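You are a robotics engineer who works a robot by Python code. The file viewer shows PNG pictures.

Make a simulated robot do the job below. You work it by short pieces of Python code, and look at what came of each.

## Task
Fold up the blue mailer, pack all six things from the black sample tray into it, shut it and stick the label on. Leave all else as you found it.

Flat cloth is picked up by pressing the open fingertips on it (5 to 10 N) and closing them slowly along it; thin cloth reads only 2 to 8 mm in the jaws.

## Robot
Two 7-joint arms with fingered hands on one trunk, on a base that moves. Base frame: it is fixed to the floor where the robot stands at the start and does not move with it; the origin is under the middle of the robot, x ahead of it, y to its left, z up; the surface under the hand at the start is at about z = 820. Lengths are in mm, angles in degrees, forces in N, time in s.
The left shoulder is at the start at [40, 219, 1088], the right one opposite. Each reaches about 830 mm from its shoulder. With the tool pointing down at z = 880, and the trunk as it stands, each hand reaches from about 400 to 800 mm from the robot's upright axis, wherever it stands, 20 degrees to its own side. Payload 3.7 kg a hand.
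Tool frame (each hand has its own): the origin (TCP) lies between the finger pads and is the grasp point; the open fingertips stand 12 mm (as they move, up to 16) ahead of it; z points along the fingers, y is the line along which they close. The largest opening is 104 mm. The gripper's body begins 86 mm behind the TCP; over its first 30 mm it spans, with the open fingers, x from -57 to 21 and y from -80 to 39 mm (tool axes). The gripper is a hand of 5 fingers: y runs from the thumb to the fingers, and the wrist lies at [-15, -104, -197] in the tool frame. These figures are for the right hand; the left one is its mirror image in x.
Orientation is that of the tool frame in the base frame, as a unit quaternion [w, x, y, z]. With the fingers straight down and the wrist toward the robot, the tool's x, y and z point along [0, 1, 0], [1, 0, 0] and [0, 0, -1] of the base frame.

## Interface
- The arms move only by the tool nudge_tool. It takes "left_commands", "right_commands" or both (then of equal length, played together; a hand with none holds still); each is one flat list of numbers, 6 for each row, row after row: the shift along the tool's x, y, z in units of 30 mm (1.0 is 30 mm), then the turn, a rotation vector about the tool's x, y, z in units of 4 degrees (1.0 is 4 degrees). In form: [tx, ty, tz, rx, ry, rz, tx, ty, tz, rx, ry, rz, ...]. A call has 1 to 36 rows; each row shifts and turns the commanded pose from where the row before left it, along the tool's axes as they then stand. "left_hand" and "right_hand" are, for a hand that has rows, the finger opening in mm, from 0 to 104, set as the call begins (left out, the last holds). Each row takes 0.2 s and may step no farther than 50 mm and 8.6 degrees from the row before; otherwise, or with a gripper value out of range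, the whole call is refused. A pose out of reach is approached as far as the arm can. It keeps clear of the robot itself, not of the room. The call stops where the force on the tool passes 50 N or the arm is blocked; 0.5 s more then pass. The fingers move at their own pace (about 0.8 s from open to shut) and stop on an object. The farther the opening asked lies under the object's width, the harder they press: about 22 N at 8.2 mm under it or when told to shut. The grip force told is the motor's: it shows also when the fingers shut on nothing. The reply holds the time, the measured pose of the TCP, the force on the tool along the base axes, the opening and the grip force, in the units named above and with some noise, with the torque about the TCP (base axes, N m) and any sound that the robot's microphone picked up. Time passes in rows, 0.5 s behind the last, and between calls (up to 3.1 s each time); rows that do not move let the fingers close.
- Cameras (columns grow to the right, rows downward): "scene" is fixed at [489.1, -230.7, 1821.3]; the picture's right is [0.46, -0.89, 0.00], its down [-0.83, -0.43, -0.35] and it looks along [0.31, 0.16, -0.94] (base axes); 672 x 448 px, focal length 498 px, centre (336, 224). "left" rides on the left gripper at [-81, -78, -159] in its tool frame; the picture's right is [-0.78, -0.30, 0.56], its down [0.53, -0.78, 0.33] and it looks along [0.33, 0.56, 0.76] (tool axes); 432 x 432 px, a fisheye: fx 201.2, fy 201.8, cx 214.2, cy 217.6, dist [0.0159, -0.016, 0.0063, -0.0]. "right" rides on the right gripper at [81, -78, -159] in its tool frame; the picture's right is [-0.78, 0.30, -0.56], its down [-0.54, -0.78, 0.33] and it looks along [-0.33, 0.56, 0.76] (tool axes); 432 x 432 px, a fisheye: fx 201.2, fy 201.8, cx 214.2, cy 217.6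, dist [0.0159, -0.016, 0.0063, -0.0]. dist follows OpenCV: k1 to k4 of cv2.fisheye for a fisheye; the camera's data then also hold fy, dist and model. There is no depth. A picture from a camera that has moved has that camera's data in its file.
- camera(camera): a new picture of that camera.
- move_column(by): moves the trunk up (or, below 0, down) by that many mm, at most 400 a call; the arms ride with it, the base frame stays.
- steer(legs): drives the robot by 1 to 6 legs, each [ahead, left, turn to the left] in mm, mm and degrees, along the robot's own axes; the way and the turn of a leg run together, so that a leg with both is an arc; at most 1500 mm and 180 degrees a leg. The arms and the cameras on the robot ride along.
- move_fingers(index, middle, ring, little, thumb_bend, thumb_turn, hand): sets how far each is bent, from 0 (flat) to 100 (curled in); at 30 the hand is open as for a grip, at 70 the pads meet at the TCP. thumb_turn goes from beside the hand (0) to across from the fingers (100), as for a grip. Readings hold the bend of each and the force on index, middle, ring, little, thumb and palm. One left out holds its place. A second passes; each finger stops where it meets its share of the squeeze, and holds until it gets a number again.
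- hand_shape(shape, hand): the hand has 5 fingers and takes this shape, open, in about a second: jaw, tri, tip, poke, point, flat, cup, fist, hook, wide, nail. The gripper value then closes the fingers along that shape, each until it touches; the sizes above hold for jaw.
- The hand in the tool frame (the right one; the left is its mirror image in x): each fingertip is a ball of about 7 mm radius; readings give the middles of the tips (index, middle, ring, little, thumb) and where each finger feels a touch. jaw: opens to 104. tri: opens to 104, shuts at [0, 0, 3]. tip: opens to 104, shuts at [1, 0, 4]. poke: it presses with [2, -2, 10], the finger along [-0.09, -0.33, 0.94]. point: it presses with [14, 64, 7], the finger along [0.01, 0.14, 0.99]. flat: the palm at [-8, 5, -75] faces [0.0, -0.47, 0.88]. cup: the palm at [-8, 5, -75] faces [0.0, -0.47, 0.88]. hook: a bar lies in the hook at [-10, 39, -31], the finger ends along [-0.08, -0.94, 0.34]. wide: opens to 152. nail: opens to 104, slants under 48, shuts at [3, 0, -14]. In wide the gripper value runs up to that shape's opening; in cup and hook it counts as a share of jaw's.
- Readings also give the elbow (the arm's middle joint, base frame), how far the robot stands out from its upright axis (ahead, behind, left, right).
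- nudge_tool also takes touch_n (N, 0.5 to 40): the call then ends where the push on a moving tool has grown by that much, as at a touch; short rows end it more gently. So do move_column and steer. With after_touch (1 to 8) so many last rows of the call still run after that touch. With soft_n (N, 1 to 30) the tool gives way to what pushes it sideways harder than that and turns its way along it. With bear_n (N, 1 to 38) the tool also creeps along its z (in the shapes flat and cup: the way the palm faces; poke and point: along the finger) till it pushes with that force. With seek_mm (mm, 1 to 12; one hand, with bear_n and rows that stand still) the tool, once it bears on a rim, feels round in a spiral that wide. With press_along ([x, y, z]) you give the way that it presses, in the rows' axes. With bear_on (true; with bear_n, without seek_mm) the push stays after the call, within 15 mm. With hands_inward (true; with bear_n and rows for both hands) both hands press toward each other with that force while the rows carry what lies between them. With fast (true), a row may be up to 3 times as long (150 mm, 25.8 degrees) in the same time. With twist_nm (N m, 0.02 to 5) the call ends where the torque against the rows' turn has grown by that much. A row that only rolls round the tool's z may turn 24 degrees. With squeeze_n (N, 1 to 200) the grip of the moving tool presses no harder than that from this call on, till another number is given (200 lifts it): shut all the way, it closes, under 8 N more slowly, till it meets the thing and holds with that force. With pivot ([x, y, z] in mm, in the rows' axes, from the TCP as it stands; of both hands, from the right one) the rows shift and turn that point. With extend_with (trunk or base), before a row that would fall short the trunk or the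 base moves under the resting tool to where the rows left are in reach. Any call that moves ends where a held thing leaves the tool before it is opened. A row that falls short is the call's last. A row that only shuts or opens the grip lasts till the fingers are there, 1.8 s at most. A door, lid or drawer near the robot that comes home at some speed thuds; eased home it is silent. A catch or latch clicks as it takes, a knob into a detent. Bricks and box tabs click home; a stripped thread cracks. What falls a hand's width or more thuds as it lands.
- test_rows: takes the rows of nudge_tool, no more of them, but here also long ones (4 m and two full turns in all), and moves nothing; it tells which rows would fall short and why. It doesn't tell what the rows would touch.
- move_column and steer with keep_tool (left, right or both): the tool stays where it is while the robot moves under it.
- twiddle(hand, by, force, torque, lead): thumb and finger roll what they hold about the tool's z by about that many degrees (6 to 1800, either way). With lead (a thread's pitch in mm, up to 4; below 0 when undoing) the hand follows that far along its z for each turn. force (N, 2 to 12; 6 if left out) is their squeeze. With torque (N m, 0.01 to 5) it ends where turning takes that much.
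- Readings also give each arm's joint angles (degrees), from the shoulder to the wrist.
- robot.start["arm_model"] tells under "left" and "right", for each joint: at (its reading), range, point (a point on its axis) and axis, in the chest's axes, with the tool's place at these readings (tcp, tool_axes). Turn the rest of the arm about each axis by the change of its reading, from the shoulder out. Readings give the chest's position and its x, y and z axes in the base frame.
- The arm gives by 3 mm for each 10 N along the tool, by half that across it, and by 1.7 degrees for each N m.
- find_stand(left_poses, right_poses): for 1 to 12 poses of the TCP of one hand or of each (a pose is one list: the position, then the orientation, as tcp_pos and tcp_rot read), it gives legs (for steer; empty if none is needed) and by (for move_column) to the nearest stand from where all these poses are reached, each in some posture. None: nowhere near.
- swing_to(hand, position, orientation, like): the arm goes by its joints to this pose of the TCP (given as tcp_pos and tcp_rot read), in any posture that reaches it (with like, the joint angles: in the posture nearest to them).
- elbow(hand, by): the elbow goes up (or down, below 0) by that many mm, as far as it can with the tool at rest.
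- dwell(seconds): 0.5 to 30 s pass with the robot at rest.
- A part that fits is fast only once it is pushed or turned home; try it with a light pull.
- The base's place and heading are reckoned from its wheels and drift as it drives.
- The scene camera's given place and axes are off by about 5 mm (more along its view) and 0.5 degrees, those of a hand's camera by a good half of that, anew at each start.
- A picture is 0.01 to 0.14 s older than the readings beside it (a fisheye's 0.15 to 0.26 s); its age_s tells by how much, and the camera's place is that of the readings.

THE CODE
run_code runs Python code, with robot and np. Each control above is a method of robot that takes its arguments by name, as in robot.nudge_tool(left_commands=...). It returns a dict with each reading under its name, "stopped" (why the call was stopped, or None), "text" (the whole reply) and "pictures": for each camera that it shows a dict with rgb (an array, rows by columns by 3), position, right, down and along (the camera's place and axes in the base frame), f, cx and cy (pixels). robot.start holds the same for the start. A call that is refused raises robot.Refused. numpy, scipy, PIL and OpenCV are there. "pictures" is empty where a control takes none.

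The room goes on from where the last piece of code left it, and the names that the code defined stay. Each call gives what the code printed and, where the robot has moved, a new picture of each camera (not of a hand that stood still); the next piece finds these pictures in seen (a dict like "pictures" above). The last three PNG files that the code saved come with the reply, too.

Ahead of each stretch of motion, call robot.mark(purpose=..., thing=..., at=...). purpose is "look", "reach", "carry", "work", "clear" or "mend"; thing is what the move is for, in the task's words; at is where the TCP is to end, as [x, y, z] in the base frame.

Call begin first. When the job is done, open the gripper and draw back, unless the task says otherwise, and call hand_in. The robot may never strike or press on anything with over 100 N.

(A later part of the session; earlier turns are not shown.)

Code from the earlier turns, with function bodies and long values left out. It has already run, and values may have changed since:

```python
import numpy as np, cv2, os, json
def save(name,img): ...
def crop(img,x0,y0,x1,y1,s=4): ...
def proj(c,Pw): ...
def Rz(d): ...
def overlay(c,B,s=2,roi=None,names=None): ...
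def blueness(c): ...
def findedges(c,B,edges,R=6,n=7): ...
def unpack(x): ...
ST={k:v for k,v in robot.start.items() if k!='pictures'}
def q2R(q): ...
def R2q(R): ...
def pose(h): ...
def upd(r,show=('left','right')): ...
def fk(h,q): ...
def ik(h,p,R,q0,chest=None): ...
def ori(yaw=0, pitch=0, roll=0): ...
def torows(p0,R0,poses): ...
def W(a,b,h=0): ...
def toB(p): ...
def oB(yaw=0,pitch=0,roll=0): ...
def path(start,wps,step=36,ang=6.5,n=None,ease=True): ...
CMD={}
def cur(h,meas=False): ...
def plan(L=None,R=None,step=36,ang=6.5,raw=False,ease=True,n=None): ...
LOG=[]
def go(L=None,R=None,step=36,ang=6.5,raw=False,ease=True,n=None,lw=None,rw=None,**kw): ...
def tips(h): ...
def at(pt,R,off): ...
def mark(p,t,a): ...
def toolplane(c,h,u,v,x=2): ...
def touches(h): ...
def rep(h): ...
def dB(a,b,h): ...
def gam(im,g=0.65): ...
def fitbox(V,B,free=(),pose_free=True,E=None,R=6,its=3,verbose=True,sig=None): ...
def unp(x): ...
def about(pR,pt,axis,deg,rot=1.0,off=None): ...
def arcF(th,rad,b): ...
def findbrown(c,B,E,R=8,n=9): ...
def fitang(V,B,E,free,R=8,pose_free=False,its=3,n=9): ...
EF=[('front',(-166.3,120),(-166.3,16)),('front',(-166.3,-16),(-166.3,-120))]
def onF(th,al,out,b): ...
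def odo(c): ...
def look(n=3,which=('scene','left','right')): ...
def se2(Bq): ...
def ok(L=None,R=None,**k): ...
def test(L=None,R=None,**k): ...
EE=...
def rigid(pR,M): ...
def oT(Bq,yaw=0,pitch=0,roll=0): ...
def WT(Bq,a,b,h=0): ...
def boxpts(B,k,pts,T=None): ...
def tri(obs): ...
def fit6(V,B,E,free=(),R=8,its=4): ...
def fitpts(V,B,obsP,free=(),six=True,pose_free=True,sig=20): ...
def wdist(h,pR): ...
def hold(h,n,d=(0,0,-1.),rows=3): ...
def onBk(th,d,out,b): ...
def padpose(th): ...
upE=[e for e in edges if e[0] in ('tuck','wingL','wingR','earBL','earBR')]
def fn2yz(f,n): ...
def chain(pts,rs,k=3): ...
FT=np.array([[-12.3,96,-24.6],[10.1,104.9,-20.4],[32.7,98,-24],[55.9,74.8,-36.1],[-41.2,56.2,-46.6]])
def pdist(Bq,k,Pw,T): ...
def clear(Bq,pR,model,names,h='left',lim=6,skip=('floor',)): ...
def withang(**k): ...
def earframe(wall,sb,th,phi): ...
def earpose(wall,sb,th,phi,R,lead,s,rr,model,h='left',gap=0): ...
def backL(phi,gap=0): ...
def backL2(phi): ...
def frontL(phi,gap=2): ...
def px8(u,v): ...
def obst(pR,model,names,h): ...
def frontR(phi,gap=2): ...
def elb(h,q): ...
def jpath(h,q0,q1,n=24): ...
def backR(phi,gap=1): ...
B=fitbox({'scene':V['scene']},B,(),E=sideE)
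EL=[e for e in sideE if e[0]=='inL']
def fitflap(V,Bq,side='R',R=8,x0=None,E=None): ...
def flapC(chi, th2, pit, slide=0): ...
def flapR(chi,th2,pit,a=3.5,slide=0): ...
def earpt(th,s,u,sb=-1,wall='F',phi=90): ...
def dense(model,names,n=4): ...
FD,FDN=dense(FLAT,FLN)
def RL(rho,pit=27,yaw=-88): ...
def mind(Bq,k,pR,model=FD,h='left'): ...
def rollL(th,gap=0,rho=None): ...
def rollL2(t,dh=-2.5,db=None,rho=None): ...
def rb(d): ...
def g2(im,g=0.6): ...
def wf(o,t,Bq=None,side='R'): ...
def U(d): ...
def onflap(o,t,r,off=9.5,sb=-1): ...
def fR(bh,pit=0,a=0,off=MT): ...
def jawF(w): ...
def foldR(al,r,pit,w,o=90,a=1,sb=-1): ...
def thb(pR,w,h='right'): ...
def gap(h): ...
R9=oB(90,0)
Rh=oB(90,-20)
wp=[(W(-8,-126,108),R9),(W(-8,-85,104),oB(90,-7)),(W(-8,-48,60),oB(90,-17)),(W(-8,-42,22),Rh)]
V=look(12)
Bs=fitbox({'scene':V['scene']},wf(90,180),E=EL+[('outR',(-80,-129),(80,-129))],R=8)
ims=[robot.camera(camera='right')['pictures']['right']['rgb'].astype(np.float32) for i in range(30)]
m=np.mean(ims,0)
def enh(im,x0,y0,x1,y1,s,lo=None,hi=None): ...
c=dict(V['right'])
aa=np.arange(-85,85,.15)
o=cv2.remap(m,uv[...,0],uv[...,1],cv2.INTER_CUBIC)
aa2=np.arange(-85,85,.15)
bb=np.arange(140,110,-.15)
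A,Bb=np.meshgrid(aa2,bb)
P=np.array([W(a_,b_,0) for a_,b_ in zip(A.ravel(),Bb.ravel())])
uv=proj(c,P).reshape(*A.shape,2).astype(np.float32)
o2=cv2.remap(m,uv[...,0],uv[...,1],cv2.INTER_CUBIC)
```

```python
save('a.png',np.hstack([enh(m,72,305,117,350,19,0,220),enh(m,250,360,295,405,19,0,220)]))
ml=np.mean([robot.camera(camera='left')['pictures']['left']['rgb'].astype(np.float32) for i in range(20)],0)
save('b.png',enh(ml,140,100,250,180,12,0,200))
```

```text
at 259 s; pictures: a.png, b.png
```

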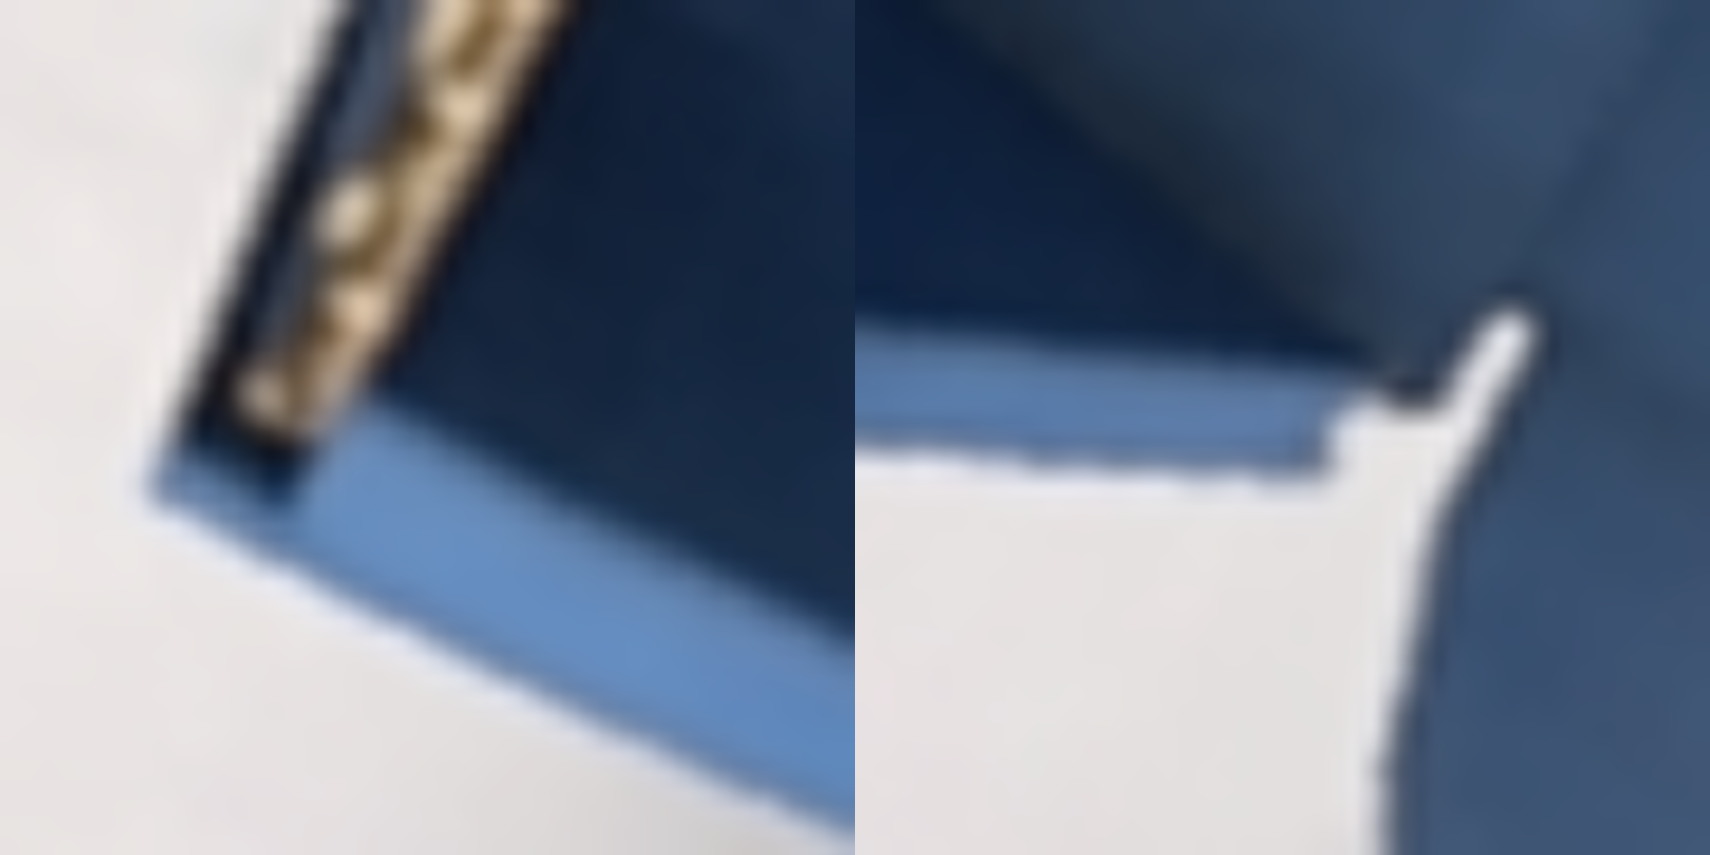

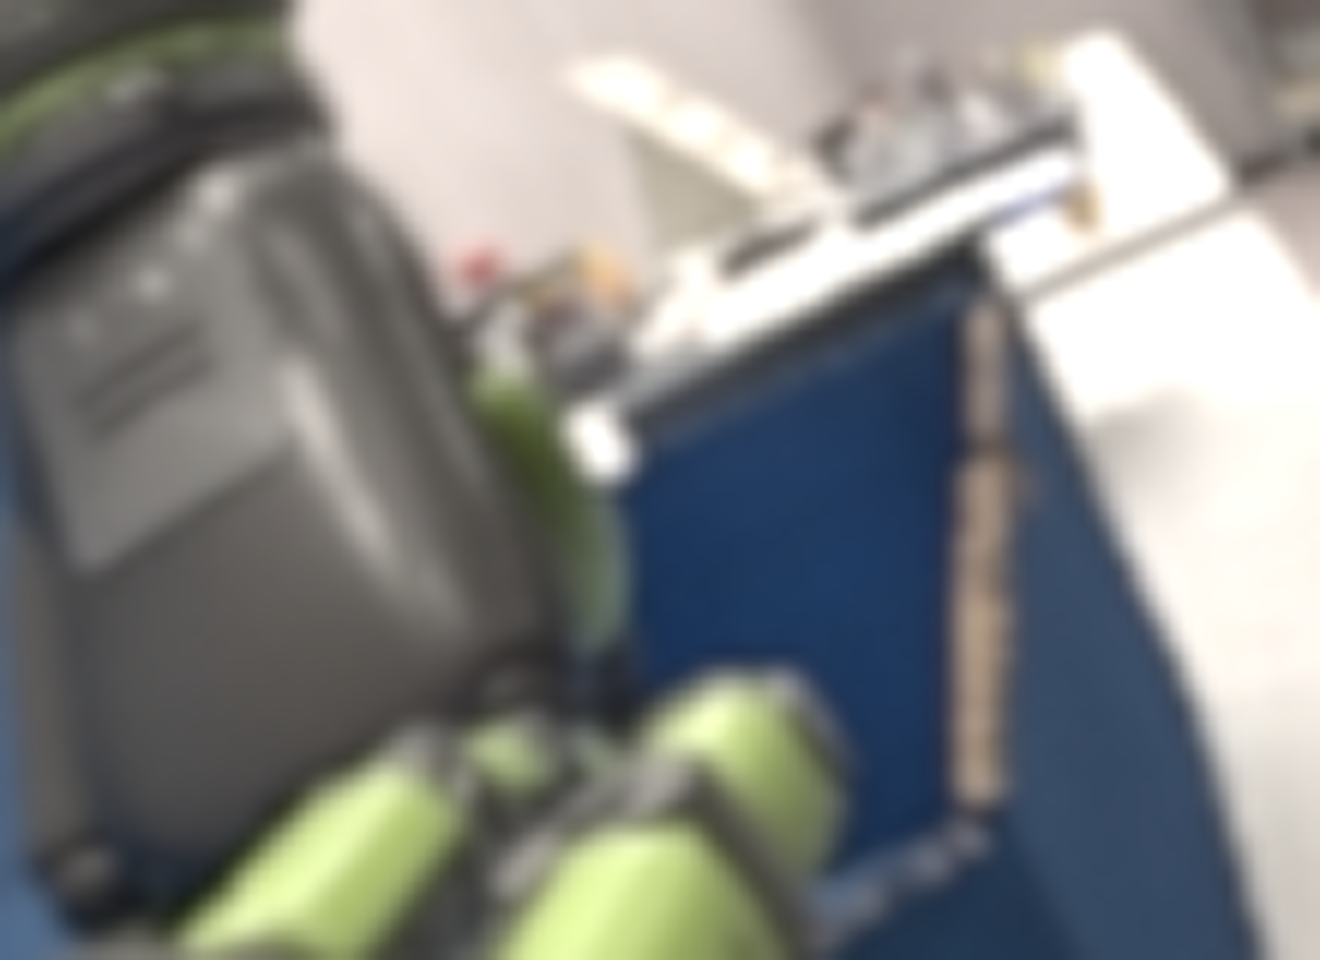

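```python
for i in range(-9,0): print(i,LOG[i]['clock'],list(LOG[i].get('pictures',{}).keys()))
```

```text
-9 240.9 []
-8 242.8 []
-7 244.5 []
-6 246.8 []
-5 248.5 []
-4 253.6 []
-3 254.8 []
-2 257.1 []
-1 259.2 []
at 259 s; pictures: none, as the robot has not moved
```

```python
Bold=dict(B)
Bn=fitbox({'scene':V['scene']},wf(90,180),free=['back','lid'],E=EL+upE+[('outR',(-80,-129),(80,-129))],R=8)
B.update(x=Bn['x'],y=Bn['y'],yaw=Bn['yaw']); B['ang'].update(outR=90,topR=90,inR=90,front=90,back=88,earFR=90,earBR=90)
OFF={'left':np.zeros(3),'right':np.zeros(3)}
mark('work','floor of the blue mailer (hold it down)',pose('right')[0])
hold('right',22)
p,R=pose('left'); CMD['left']=(p+np.array([0,0,-10.5]),R)
ML=np.array(FT[1]); print(np.round(toB(p+R@ML)))
def fL(a,b,h,pit=0,yaw=-90,off=ML): return at(W(a,b,h),oB(yaw,pit),off)
wp=[(p+dB(0,0,14),R),fL(-2,120,102,20),fL(0,178,92,10),fL(0,192,62,2)]
for q in path(cur('left'),wp,step=22): print(np.round(toB(q[0])),clear(withang(earBL=65,earFL=75),q,FD,FDN,lim=12))
assert ok(L=wp)
mark('reach','left ears of the blue mailer',wp[-1][0])
go(L=wp,step=24)
V=look(4)
Bq=fitang(V,withang(earBL=70,earFL=78),EE['earBL']+EE['earFL']+EF,['earBL','earFL','front'],R=10)
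fitbox({'scene':V['scene']},B,free=['back','lid'],pose_free=False,E=upE,R=10)
save('a.png',np.hstack([overlay(V['left'],Bq,2),overlay(V['right'],Bq,2)])); save('b.png',overlay(V['scene'],Bq,4,(70,130,350,370)))
```

```text
{'scene': 54} cost 6.1 [610.57  54.01   7.65  86.16  -1.98]
t 260.3 stopped: None | right joints allow a turn about the tool's z of: [170.0, -160.0]
  right pos [611.9, 15.2, 834.0] F [-0.4, -0.6, 21.1] M [0.09, 0.0, -0.03] w 5.7 ff [13.2, 8.3, 0.0, 0.1, 0.1, 0.0] gf 0.0
   right_touch: [[5.3, 5.5, 9.3], [-8.7, 10.8, 7.8], -, -, -]
    finger 0 box [ -9.2 -36.8   0.5]
    finger 1 box [  4.7 -31.1   0. ]
[-12.  56.  69.]
[-40. 138.   9.] front:t11 earFL:t-4 earBL:l-1 low:l54
[-40. 139.  24.] earFL:t11 low:l70
[-34. 151.  33.]  low:l81
[-25. 171.  39.]  low:l89
[-16. 195.  44.]  low:r94
[-12. 216.  48.]  low:m94
[-10. 236.  50.]  low:m92
[-10. 258.  53.]  low:m89
[-10. 276.  54.]  low:m85
[-10. 290.  44.]  low:m66
[-10. 296.  38.]  low:m54
8 rows: every row is in reach
t 263.5 stopped: None | left joints allow a turn about the tool's z of: [140.0, -190.0]
  left pos [561.4, 345.3, 859.3] F [-0.3, -0.5, 0.0] M [0.02, -0.01, -0.04] w 96.0 ff [0.0, 0.1, 0.0, 0.1, 0.0, 0.0] gf 0.2
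   left rows 10 box [ -9.9 295.2  36.4] err [ 0.3 -0.9 -1.6] 0.9
{'scene': 47, 'left': 49, 'right': 17} cost 43.2 {'earBL': 58.1, 'earFL': 71.4, 'front': 92.1}
{'scene': 41} cost 6.8 [610.57  54.01   7.65  86.19  -2.2 ]
at 264 s; pictures: scene, left, a.png, b.png
```

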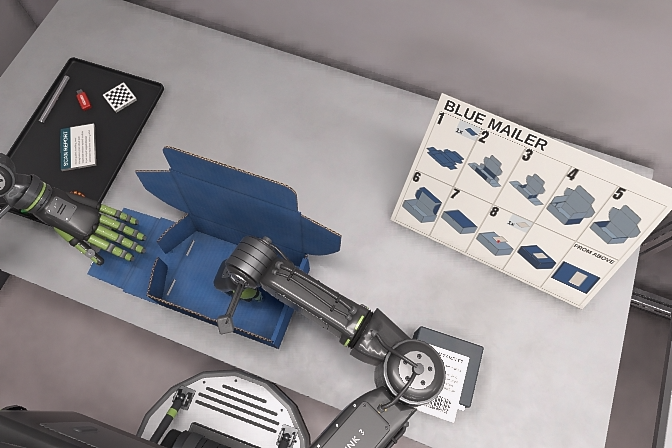

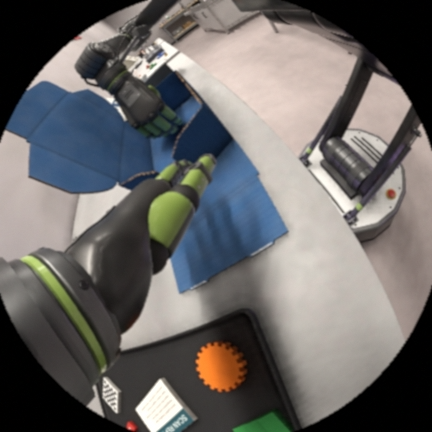

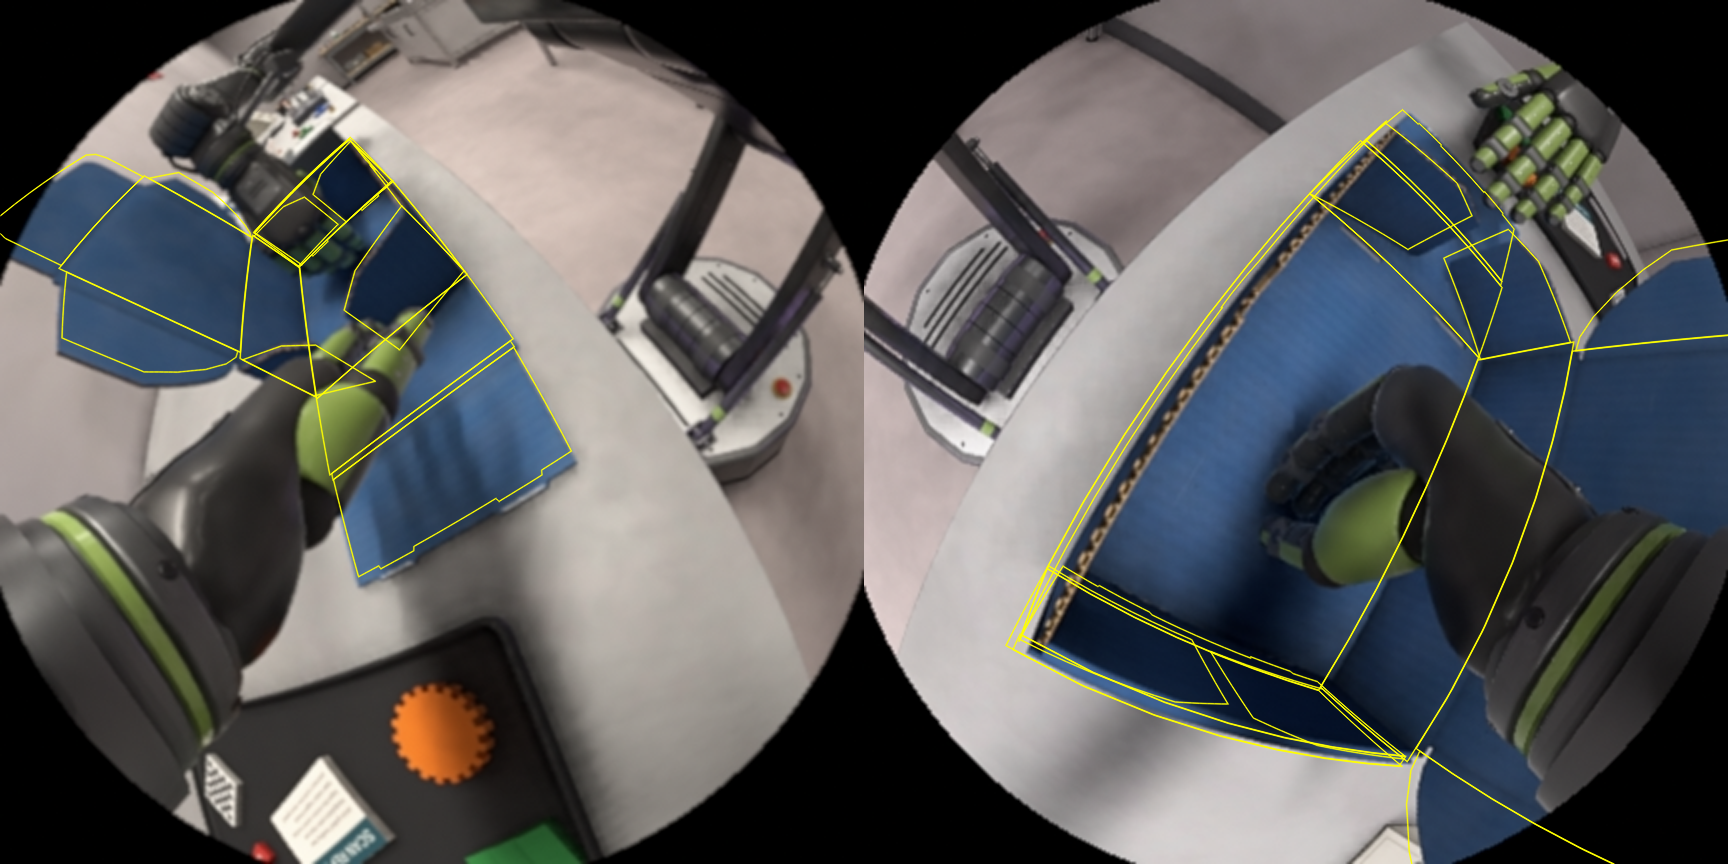

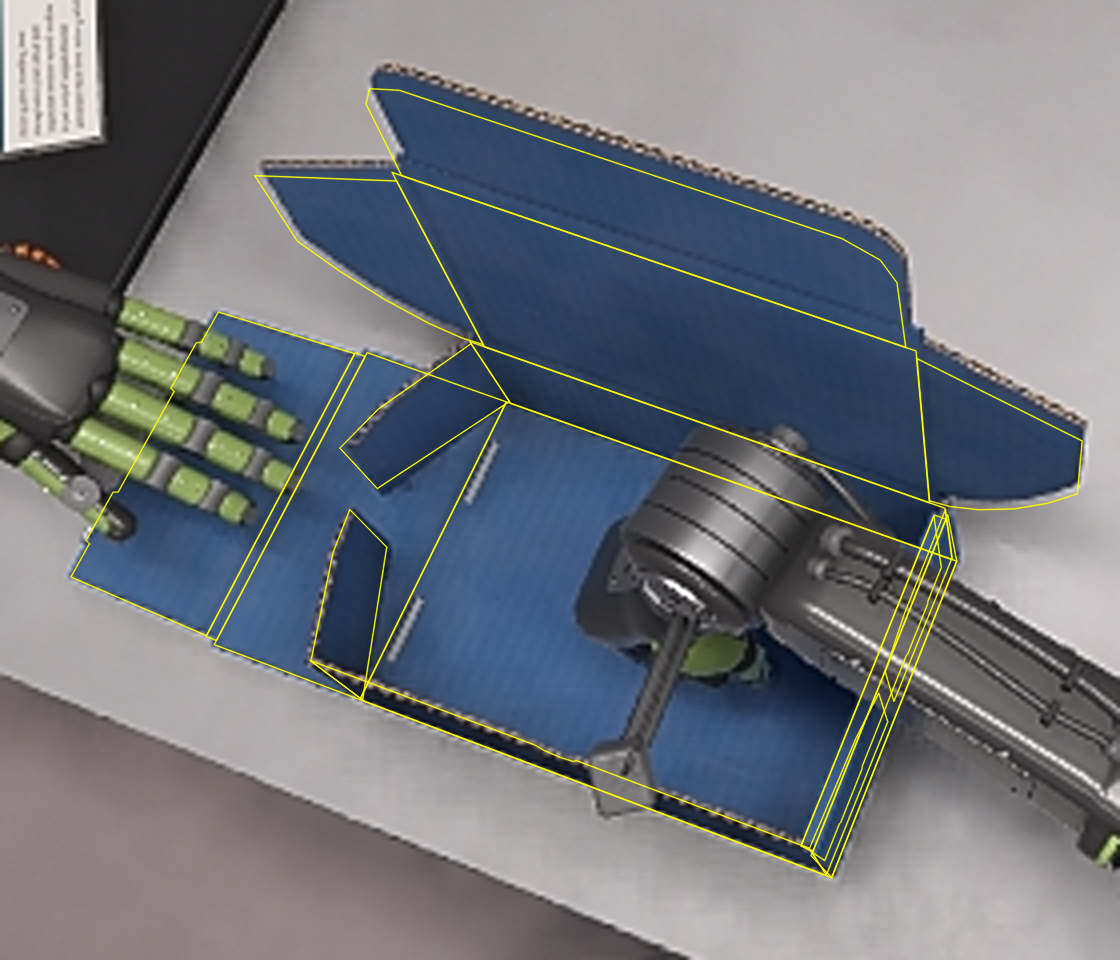

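```python
Vtray2=V
B['ang'].update(front=91,back=86.2,lid=-2.2,earBL=58,earFL=71)
Rl=oB(-90,0); THL=np.array([-0.7,-28.2,-15.3])
push=[fL(5,175,46,2),fL(4,130,44,2),fL(3,92,44,2)]
ret=[fL(3,150,48,2),at(W(2,312,50),Rl,THL)]
assert ok(L=push+ret)
mark('work','left ears of the blue mailer',push[-1][0])
rows=path(cur('left'),push,step=18)+[push[-1]]*3+path(push[-1],ret,step=26)
go(L=rows,raw=True)
mark('reach','left side flap of the blue mailer',at(W(2,312,6),Rl,THL)[0])
upd(robot.hand_shape(shape='nail',hand='left'),('left',))
V=look(3)
Bq=fitang({'scene':V['scene']},withang(earBL=80,earFL=83),EE['earBL']+EE['earFL']+EF,['earBL','earFL','front'],R=8)
Bl=fitbox({'left':V['left']},B,E=EL,R=12); print(np.round([toB(p) for p in boxpts(Bl,'inL',[(0,299)])],1))
save('a.png',np.hstack([overlay(V['left'],dict(Bl,ang=Bq['ang']),2),overlay(V['right'],Bq,2)])); save('b.png',overlay(V['scene'],Bq,4,(70,130,350,370)))
```

```text
7 rows: every row is in reach
t 267.0 stopped: None | left joints allow a turn about the tool's z of: [140.0, -190.0]
  left pos [576.7, 333.6, 857.7] F [0.4, 0.5, 0.4] M [0.03, 0.02, 0.0] w 0.0 ff [0.1, 0.0, 0.0, 0.0, 0.1, 0.0] gf 0.0
   left rows 15 box [  3.7 281.6  34.8] err [ 1.2 -2.   0.1] 0.7
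t 267.9 stopped: None | 
  left pos [576.6, 333.4, 857.6] F [0.5, 0.1, -0.2] M [-0.05, -0.03, 0.0] w 99.4 ff [0.0, 0.0, 0.0, 0.0, 0.0, 0.1] gf 0.0
{'scene': 49} cost 2.8 {'earBL': 80.9, 'earFL': 82.9, 'front': 92.1}
{'left': 9} cost 0.3 [612.59  66.7    7.92]
[[  2.3 306.    0. ]]
at 268 s; pictures: scene, right, left, a.png, b.png
```

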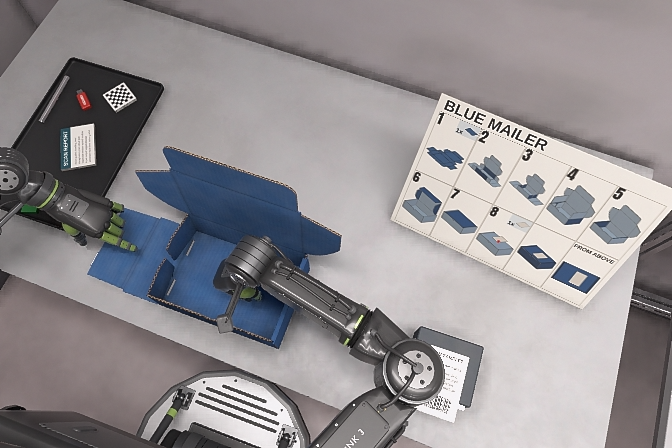

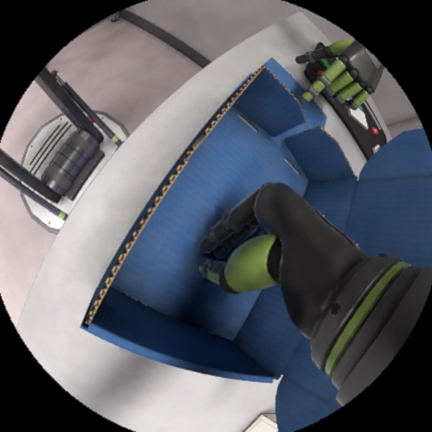

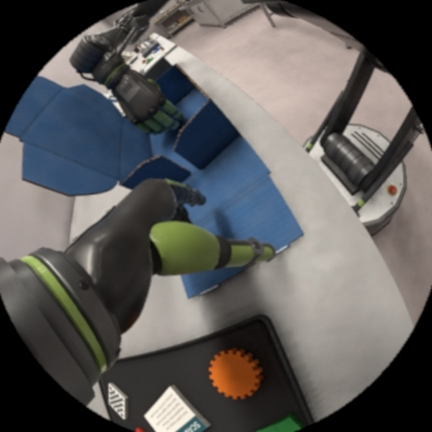

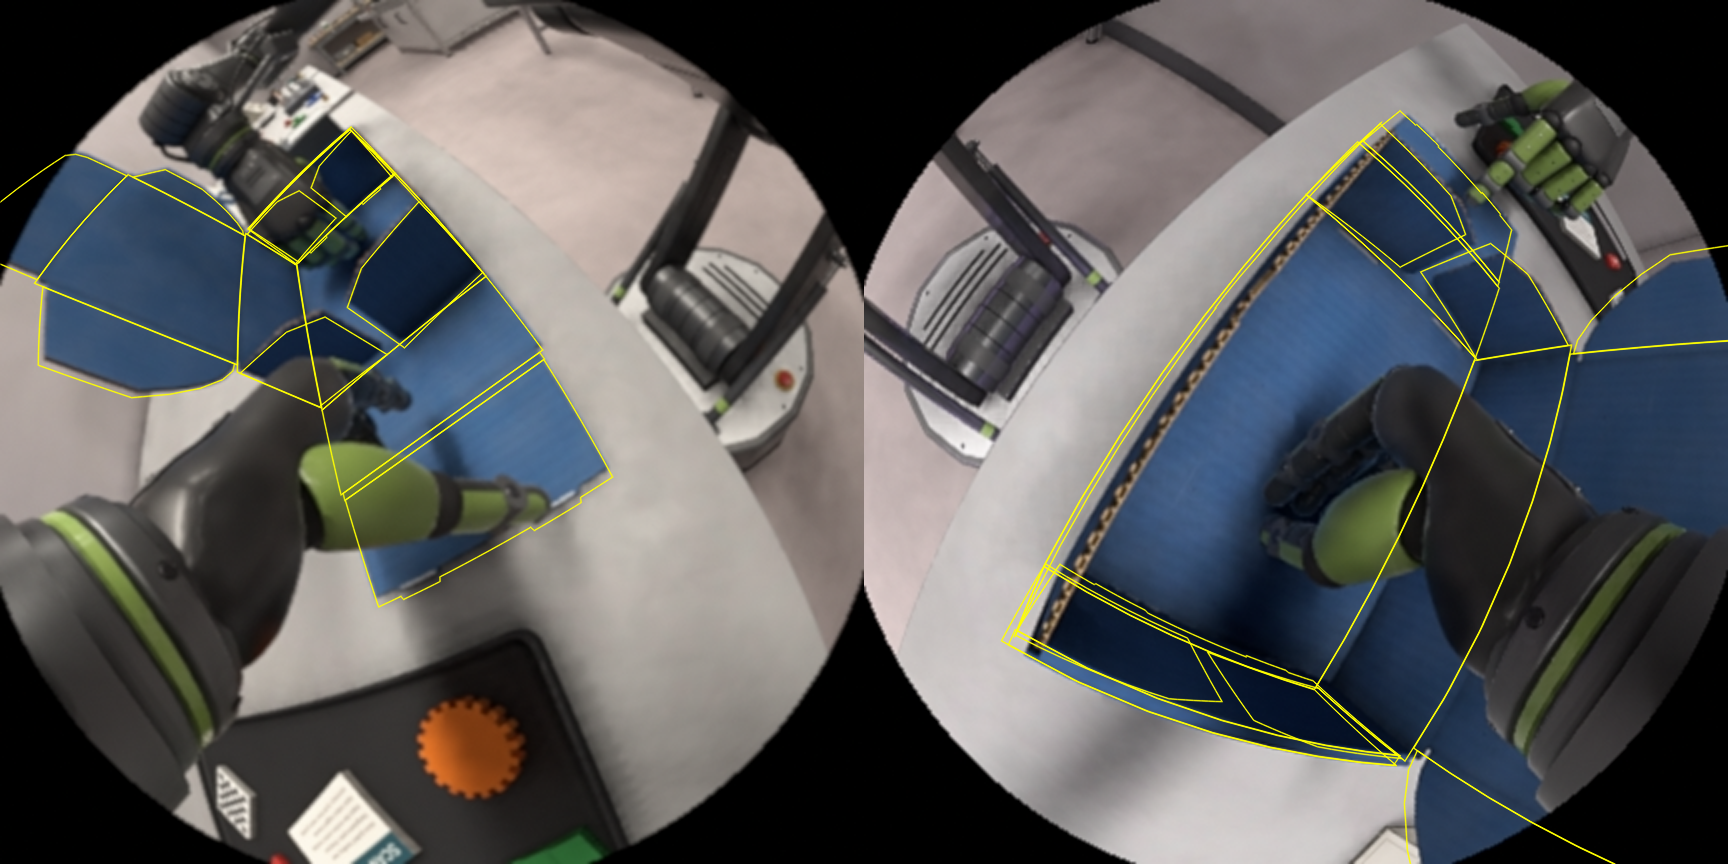

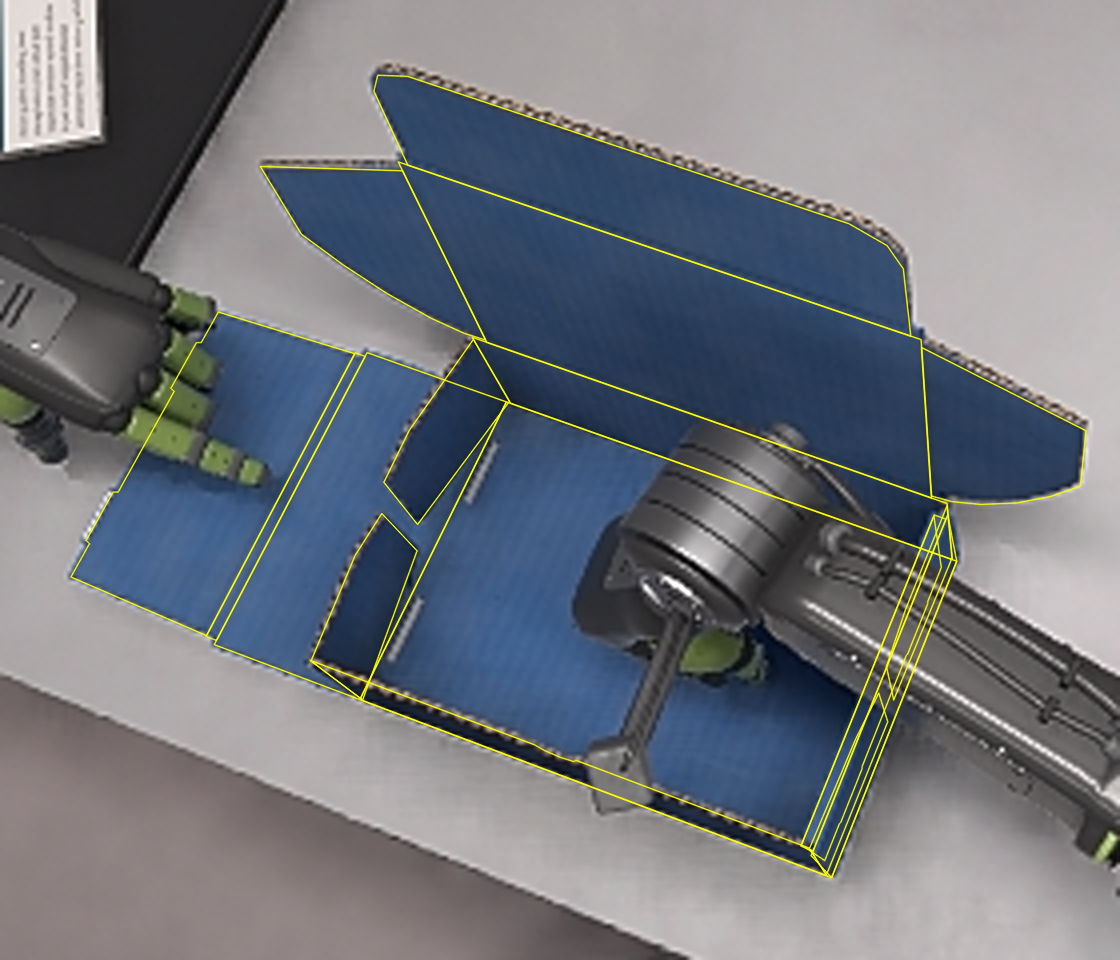

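```python
B['ang'].update(front=91.5,earBL=81,earFL=83)
go(L=[at(W(2,317,26),Rl,THL)],step=12,lw=40,squeeze_n=200); rep('left')
upd(robot.move_fingers(hand='left',index=85),('left',)); rep('left'); print(ST['left_bend'])
V=look(5)
Bl=fitbox({'left':V['left']},dict(B,y=B['y']+6),E=EL,R=5); print(np.round([toB(p) for p in boxpts(Bl,'inL',[(0,299)])],1))
c=V['left']
aa=np.arange(-100,100,.25); bb=np.arange(340,240,-.25); A,Bb=np.meshgrid(aa,bb)
def rect(c,a0,a1,b0,b1,h=0,st=.25):
    A,Bb=np.meshgrid(np.arange(a0,a1,st),np.arange(b0,b1,st*np.sign(b1-b0))); Q=np.c_[A.ravel(),Bb.ravel(),np.full(A.size,h)]
    P=Q@Rz(B['yaw']).T+[B['x'],B['y'],B['z']]; uv=proj(c,P).reshape(*A.shape,2).astype(np.float32); return cv2.remap(c['rgb'],uv[...,0],uv[...,1],cv2.INTER_CUBIC)
o=rect(c,-100,100,340,240); 
for b_ in range(250,340,10): cv2.line(o,(0,int((340-b_)*4)),(30 if b_%50 else 800,int((340-b_)*4)),(255,0,0),1)
save('a.png',o)
```

```text
t 270.0 stopped: None | left joints allow a turn about the tool's z of: [140.0, -130.0]
  left pos [575.1, 339.2, 832.3] F [-0.3, 0.1, 0.5] M [-0.04, -0.02, -0.01] w 40.9 ff [0.0, 0.1, 0.0, 0.0, 0.0, 0.1] gf 0.0
   left rows 4 box [  2.8 287.4   9.4] err [ 0.3 -1.4 -1.3] 0.8
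  tips [[0.7, 260.0, 23.0], [2.4, 314.5, 25.5]] tool [-1.9, 27.2, -13.9] [-0.5, -27.3, -15.8]
t 271.3 stopped: None | 
  left pos [575.4, 339.1, 832.6] F [0.4, 0.1, 0.1] M [-0.01, -0.01, 0.0] w 16.7 ff [0.1, 0.0, 0.1, 0.0, 0.0, 0.0] gf 0.0
  tips [[-3.0, 284.1, 23.5], [2.7, 314.3, 25.8]] tool [-6.1, 3.0, -13.9] [-0.5, -27.3, -15.8]
[77.0, 93.0, 95.0, 96.0, 43.0, 100.0]
{'left': 9} cost 0.1 [614.21  61.46   8.15]
[[  2.1 300.5   0. ]]
at 271 s; pictures: scene, right, left, a.png
```

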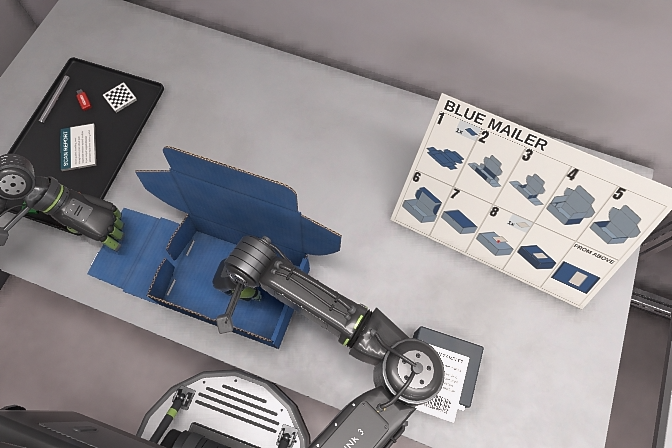

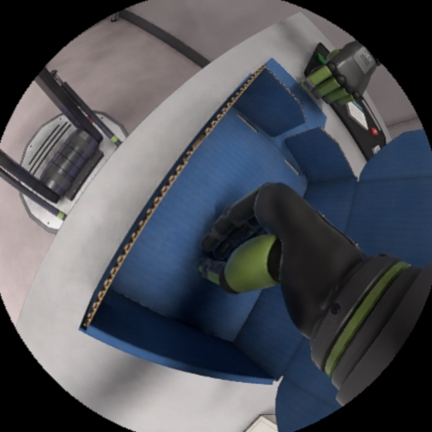

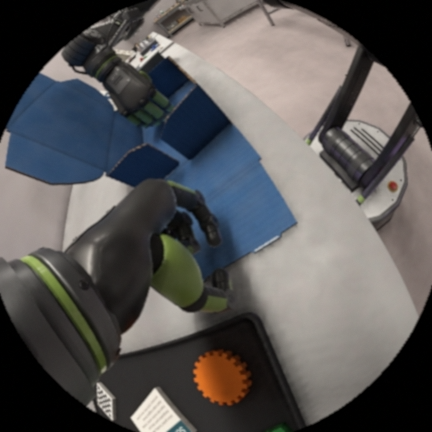

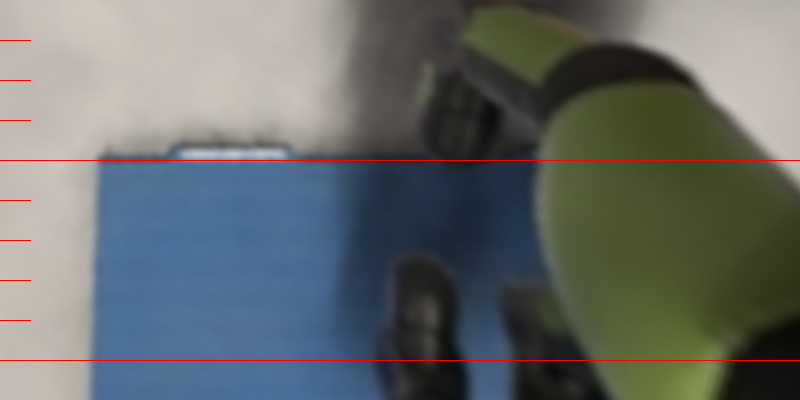

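```python
go(L=[at(W(2,314.5,12),Rl,THL),at(W(2,314.5,2),Rl,THL)],step=4,ease=False,touch_n=2); rep('left'); print(ST['left_bend'])
p,R=pose('left'); tgt=(p+dB(0,-20,0),R)
mark('work','left side flap of the blue mailer',tgt[0])
go(L=[tgt],step=2,ease=False,bear_n=4,touch_n=5); rep('left'); print(ST['right_wrist_force'])
c=look(3,('left',))['left']; save('a.png',crop(c['rgb'],140,170,310,340,5))
```

```text
t 273.4 stopped: stopped in row 7 (left hand): the force on the tool changed by as much as was asked; the commanded pose now lies on the row's line, as far along as the tool got | left joints allow a turn about the tool's z of: [140.0, -190.0] / stopped in row 7 (left hand): the force on the tool changed by as much as was asked; the commanded pose now lies on the row's line, as far along as the tool got
  left pos [575.2, 336.5, 812.3] F [0.2, -0.2, 0.1] M [-0.01, 0.0, 0.0] w 1.5 ff [0.0, 0.0, 0.1, 0.0, 0.5, 0.0] gf 0.1
   left rows 7 box [  2.6 284.7 -10.6] err [ 0.1 -1.6  2.7] 0.8
  tips [[-2.2, 300.8, 15.9], [2.2, 311.8, 5.5]] tool [-4.8, -16.4, -26.3] [-0.5, -27.3, -15.8]
   left_touch: [-, -, -, -, [0.2, -27.0, -7.1]]
    finger 4 box [  2.9 311.6  -3.2]
[85.0, 93.0, 95.0, 96.0, 43.0, 100.0]
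t 274.5 stopped: stopped in row 3 (left hand): the force on the tool changed by as much as was asked; the commanded pose now lies on the row's line, as far along as the tool got | left joints allow a turn about the tool's z of: [140.0, -190.0] / stopped in row 3 (left hand): the force on the tool changed by as much as was asked; the commanded pose now lies on the row's line, as far along as the tool got
  left pos [576.2, 333.7, 812.2] F [0.4, 0.3, 2.2] M [0.03, -0.01, 0.0] w 1.5 ff [0.0, 0.0, 0.1, 0.0, 1.9, 0.1] gf 0.7
   left rows 10 box [  3.2 281.8 -10.7] err [-1.7 17.  -0.1] 0.2
  tips [[-1.6, 297.8, 15.8], [2.8, 308.8, 5.5]] tool [-4.8, -16.4, -26.3] [-0.5, -27.3, -15.8]
   left_touch: [-, -, -, -, [1.6, -24.4, -7.1]]
    finger 4 box [  4.9 306.   -3.2]
[-1.4, 0.8, 20.7]
at 274 s; pictures: scene, left, a.png
```

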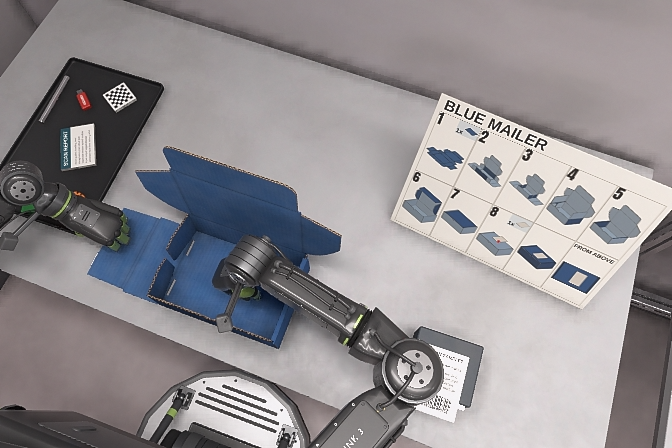

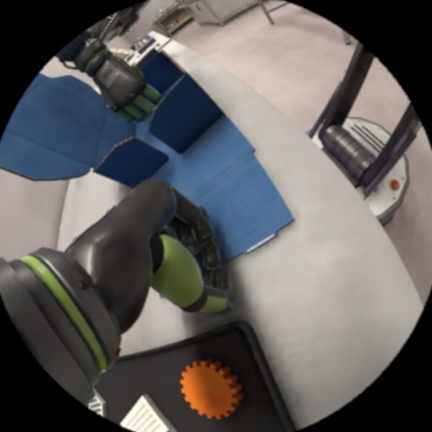

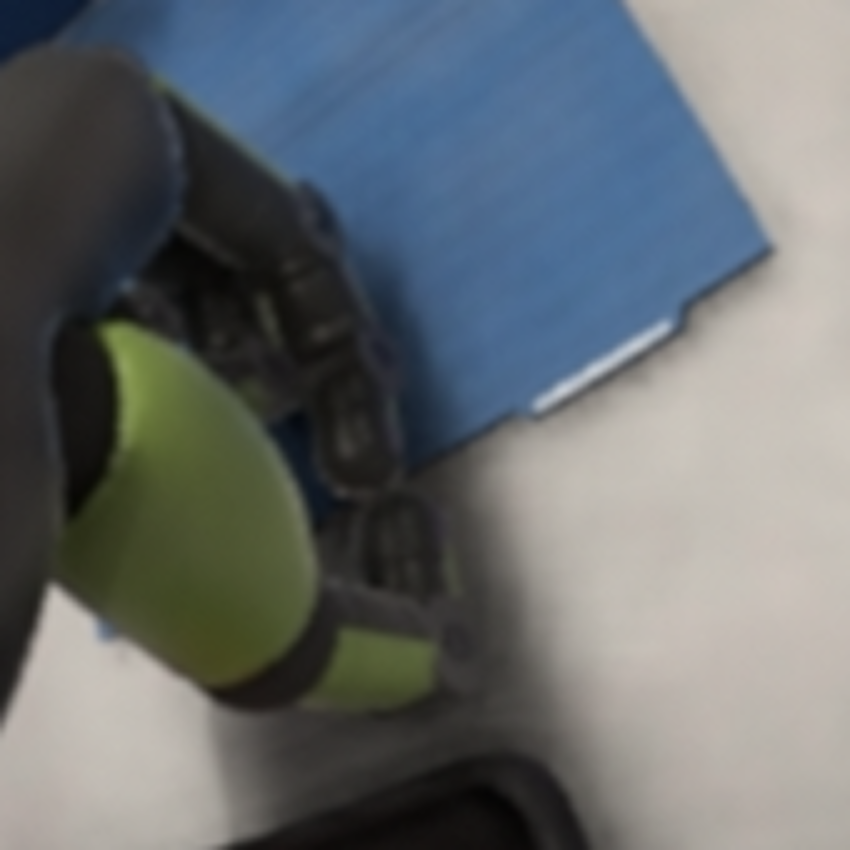

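```python
p,R=pose('left'); tgt=(p+dB(0,-8,0),R)
go(L=[tgt],step=2,ease=False,bear_n=4); rep('left'); print(ST['right_wrist_force'])
c=look(3,('left',))['left']; save('a.png',crop(c['rgb'],140,170,310,340,5))
```

```text
t 275.6 stopped: None | left joints allow a turn about the tool's z of: [140.0, -130.0]
  left pos [577.2, 328.7, 812.5] F [-0.4, 3.8, 5.3] M [0.12, 0.0, 0.02] w 1.9 ff [0.0, 0.1, 0.0, 0.0, 6.8, 0.0] gf 2.8
   left rows 4 box [  3.5 276.7 -10.4] err [-0.1  2.9  0.3] 0.2
  tips [[-1.4, 292.6, 16.1], [2.8, 304.8, 5.1]] tool [-4.8, -16.4, -26.3] [-0.7, -28.4, -15.0]
   left_touch: [-, -, -, -, [0.7, -24.0, -7.4]]
    finger 4 box [  4.3 300.5  -2.6]
[1.3, 1.0, 22.0]
at 276 s; pictures: scene, left, a.png
```

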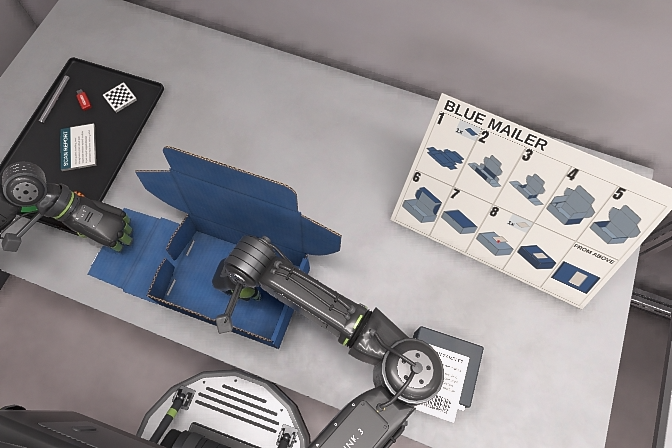

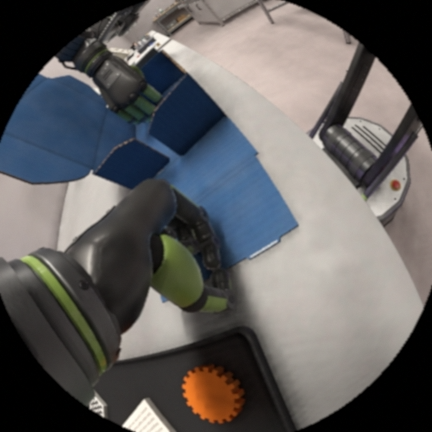

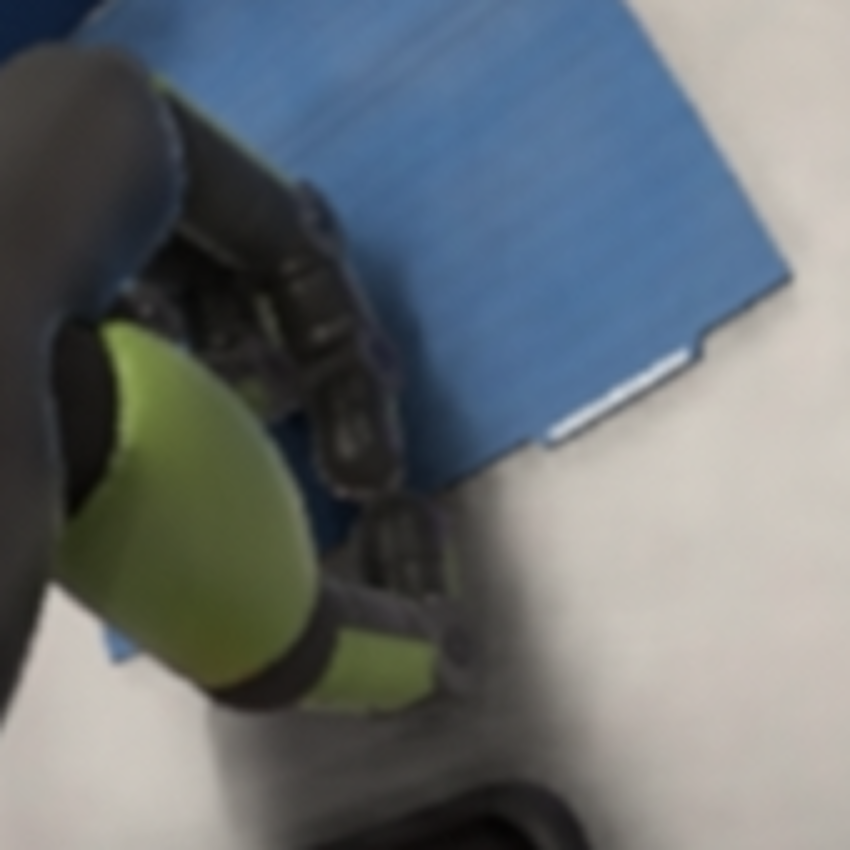

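```python
p,R=pose('left'); s0=(p+dB(0,-3.5,-0.3),R); axL=dB(1,0,0); piv=W(0,166.5,-1.5)
rows=[(p+dB(0,-2,0),R),s0,s0]+[about(s0,piv,axL,d) for d in (1,2.5,4.5,7,9.5,12,14.5,17,19)]
print([np.round(toB(x[0]+x[1]@THL),1).tolist() for x in rows[2::3]])
go(L=rows[:3],raw=True,bear_n=4); rep('left')
p,R=pose('left'); s0=(p,R); rows=[about(s0,piv,axL,d) for d in (1,2.5,4.5,7,9.5,12,14.5,17,19)]
mark('work','left side flap of the blue mailer',rows[-1][0])
go(L=rows,raw=True,bear_n=4.5,press_along=[0,1,0]); rep('left')
V=look(3); Bq=fitflap({'left':V['left']},dict(Bl,ang=B['ang']),'L',x0=[4,17])
save('a.png',np.hstack([overlay(V['left'],Bq,2),crop(V['right']['rgb'],200,30,400,230,4.32)]))
```

```text
[[2.8, 301.1, 5.1], [2.8, 300.2, 15.6], [2.8, 296.8, 32.9], [2.8, 291.6, 48.5]]
t 276.7 stopped: None | left joints allow a turn about the tool's z of: [140.0, -130.0]
  left pos [577.4, 326.5, 813.4] F [0.5, 7.3, 3.6] M [0.05, 0.02, 0.02] w 3.2 ff [0.1, 0.0, 0.0, 0.0, 9.7, 0.0] gf 4.9
   left rows 3 box [  3.4 274.5  -9.5] err [-0.3  1.3  1.2] 0.1
  tips [[-1.5, 290.4, 17.1], [0.8, 304.4, 6.3]] tool [-4.8, -16.4, -26.3] [-2.6, -30.2, -15.2]
   left_touch: [-, -, -, -, [0.5, -23.9, -8.1]]
    finger 4 box [  4.  298.2  -0.9]
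t 279.0 stopped: None | left joints allow a turn about the tool's z of: [150.0, -100.0]
  left pos [576.0, 324.5, 846.2] F [-0.1, 4.0, -0.3] M [-0.05, -0.03, 0.01] w 3.6 ff [0.0, 0.0, 0.0, 0.1, 3.5, 0.0] gf 1.8
   left rows 9 box [  1.8 272.7  23.3] err [-1.8  1.2 -2.8] 0.2
  tips [[-3.2, 279.2, 53.6], [1.3, 296.7, 46.2]] tool [-4.8, -16.4, -26.3] [-0.5, -30.4, -13.4]
   left_touch: [-, -, -, -, [2.7, -24.3, -5.5]]
    finger 4 box [  4.5 293.6  36.8]
{'left': 17} 10.0 [  1.4 -22.6]
at 279 s; pictures: scene, left, a.png
```

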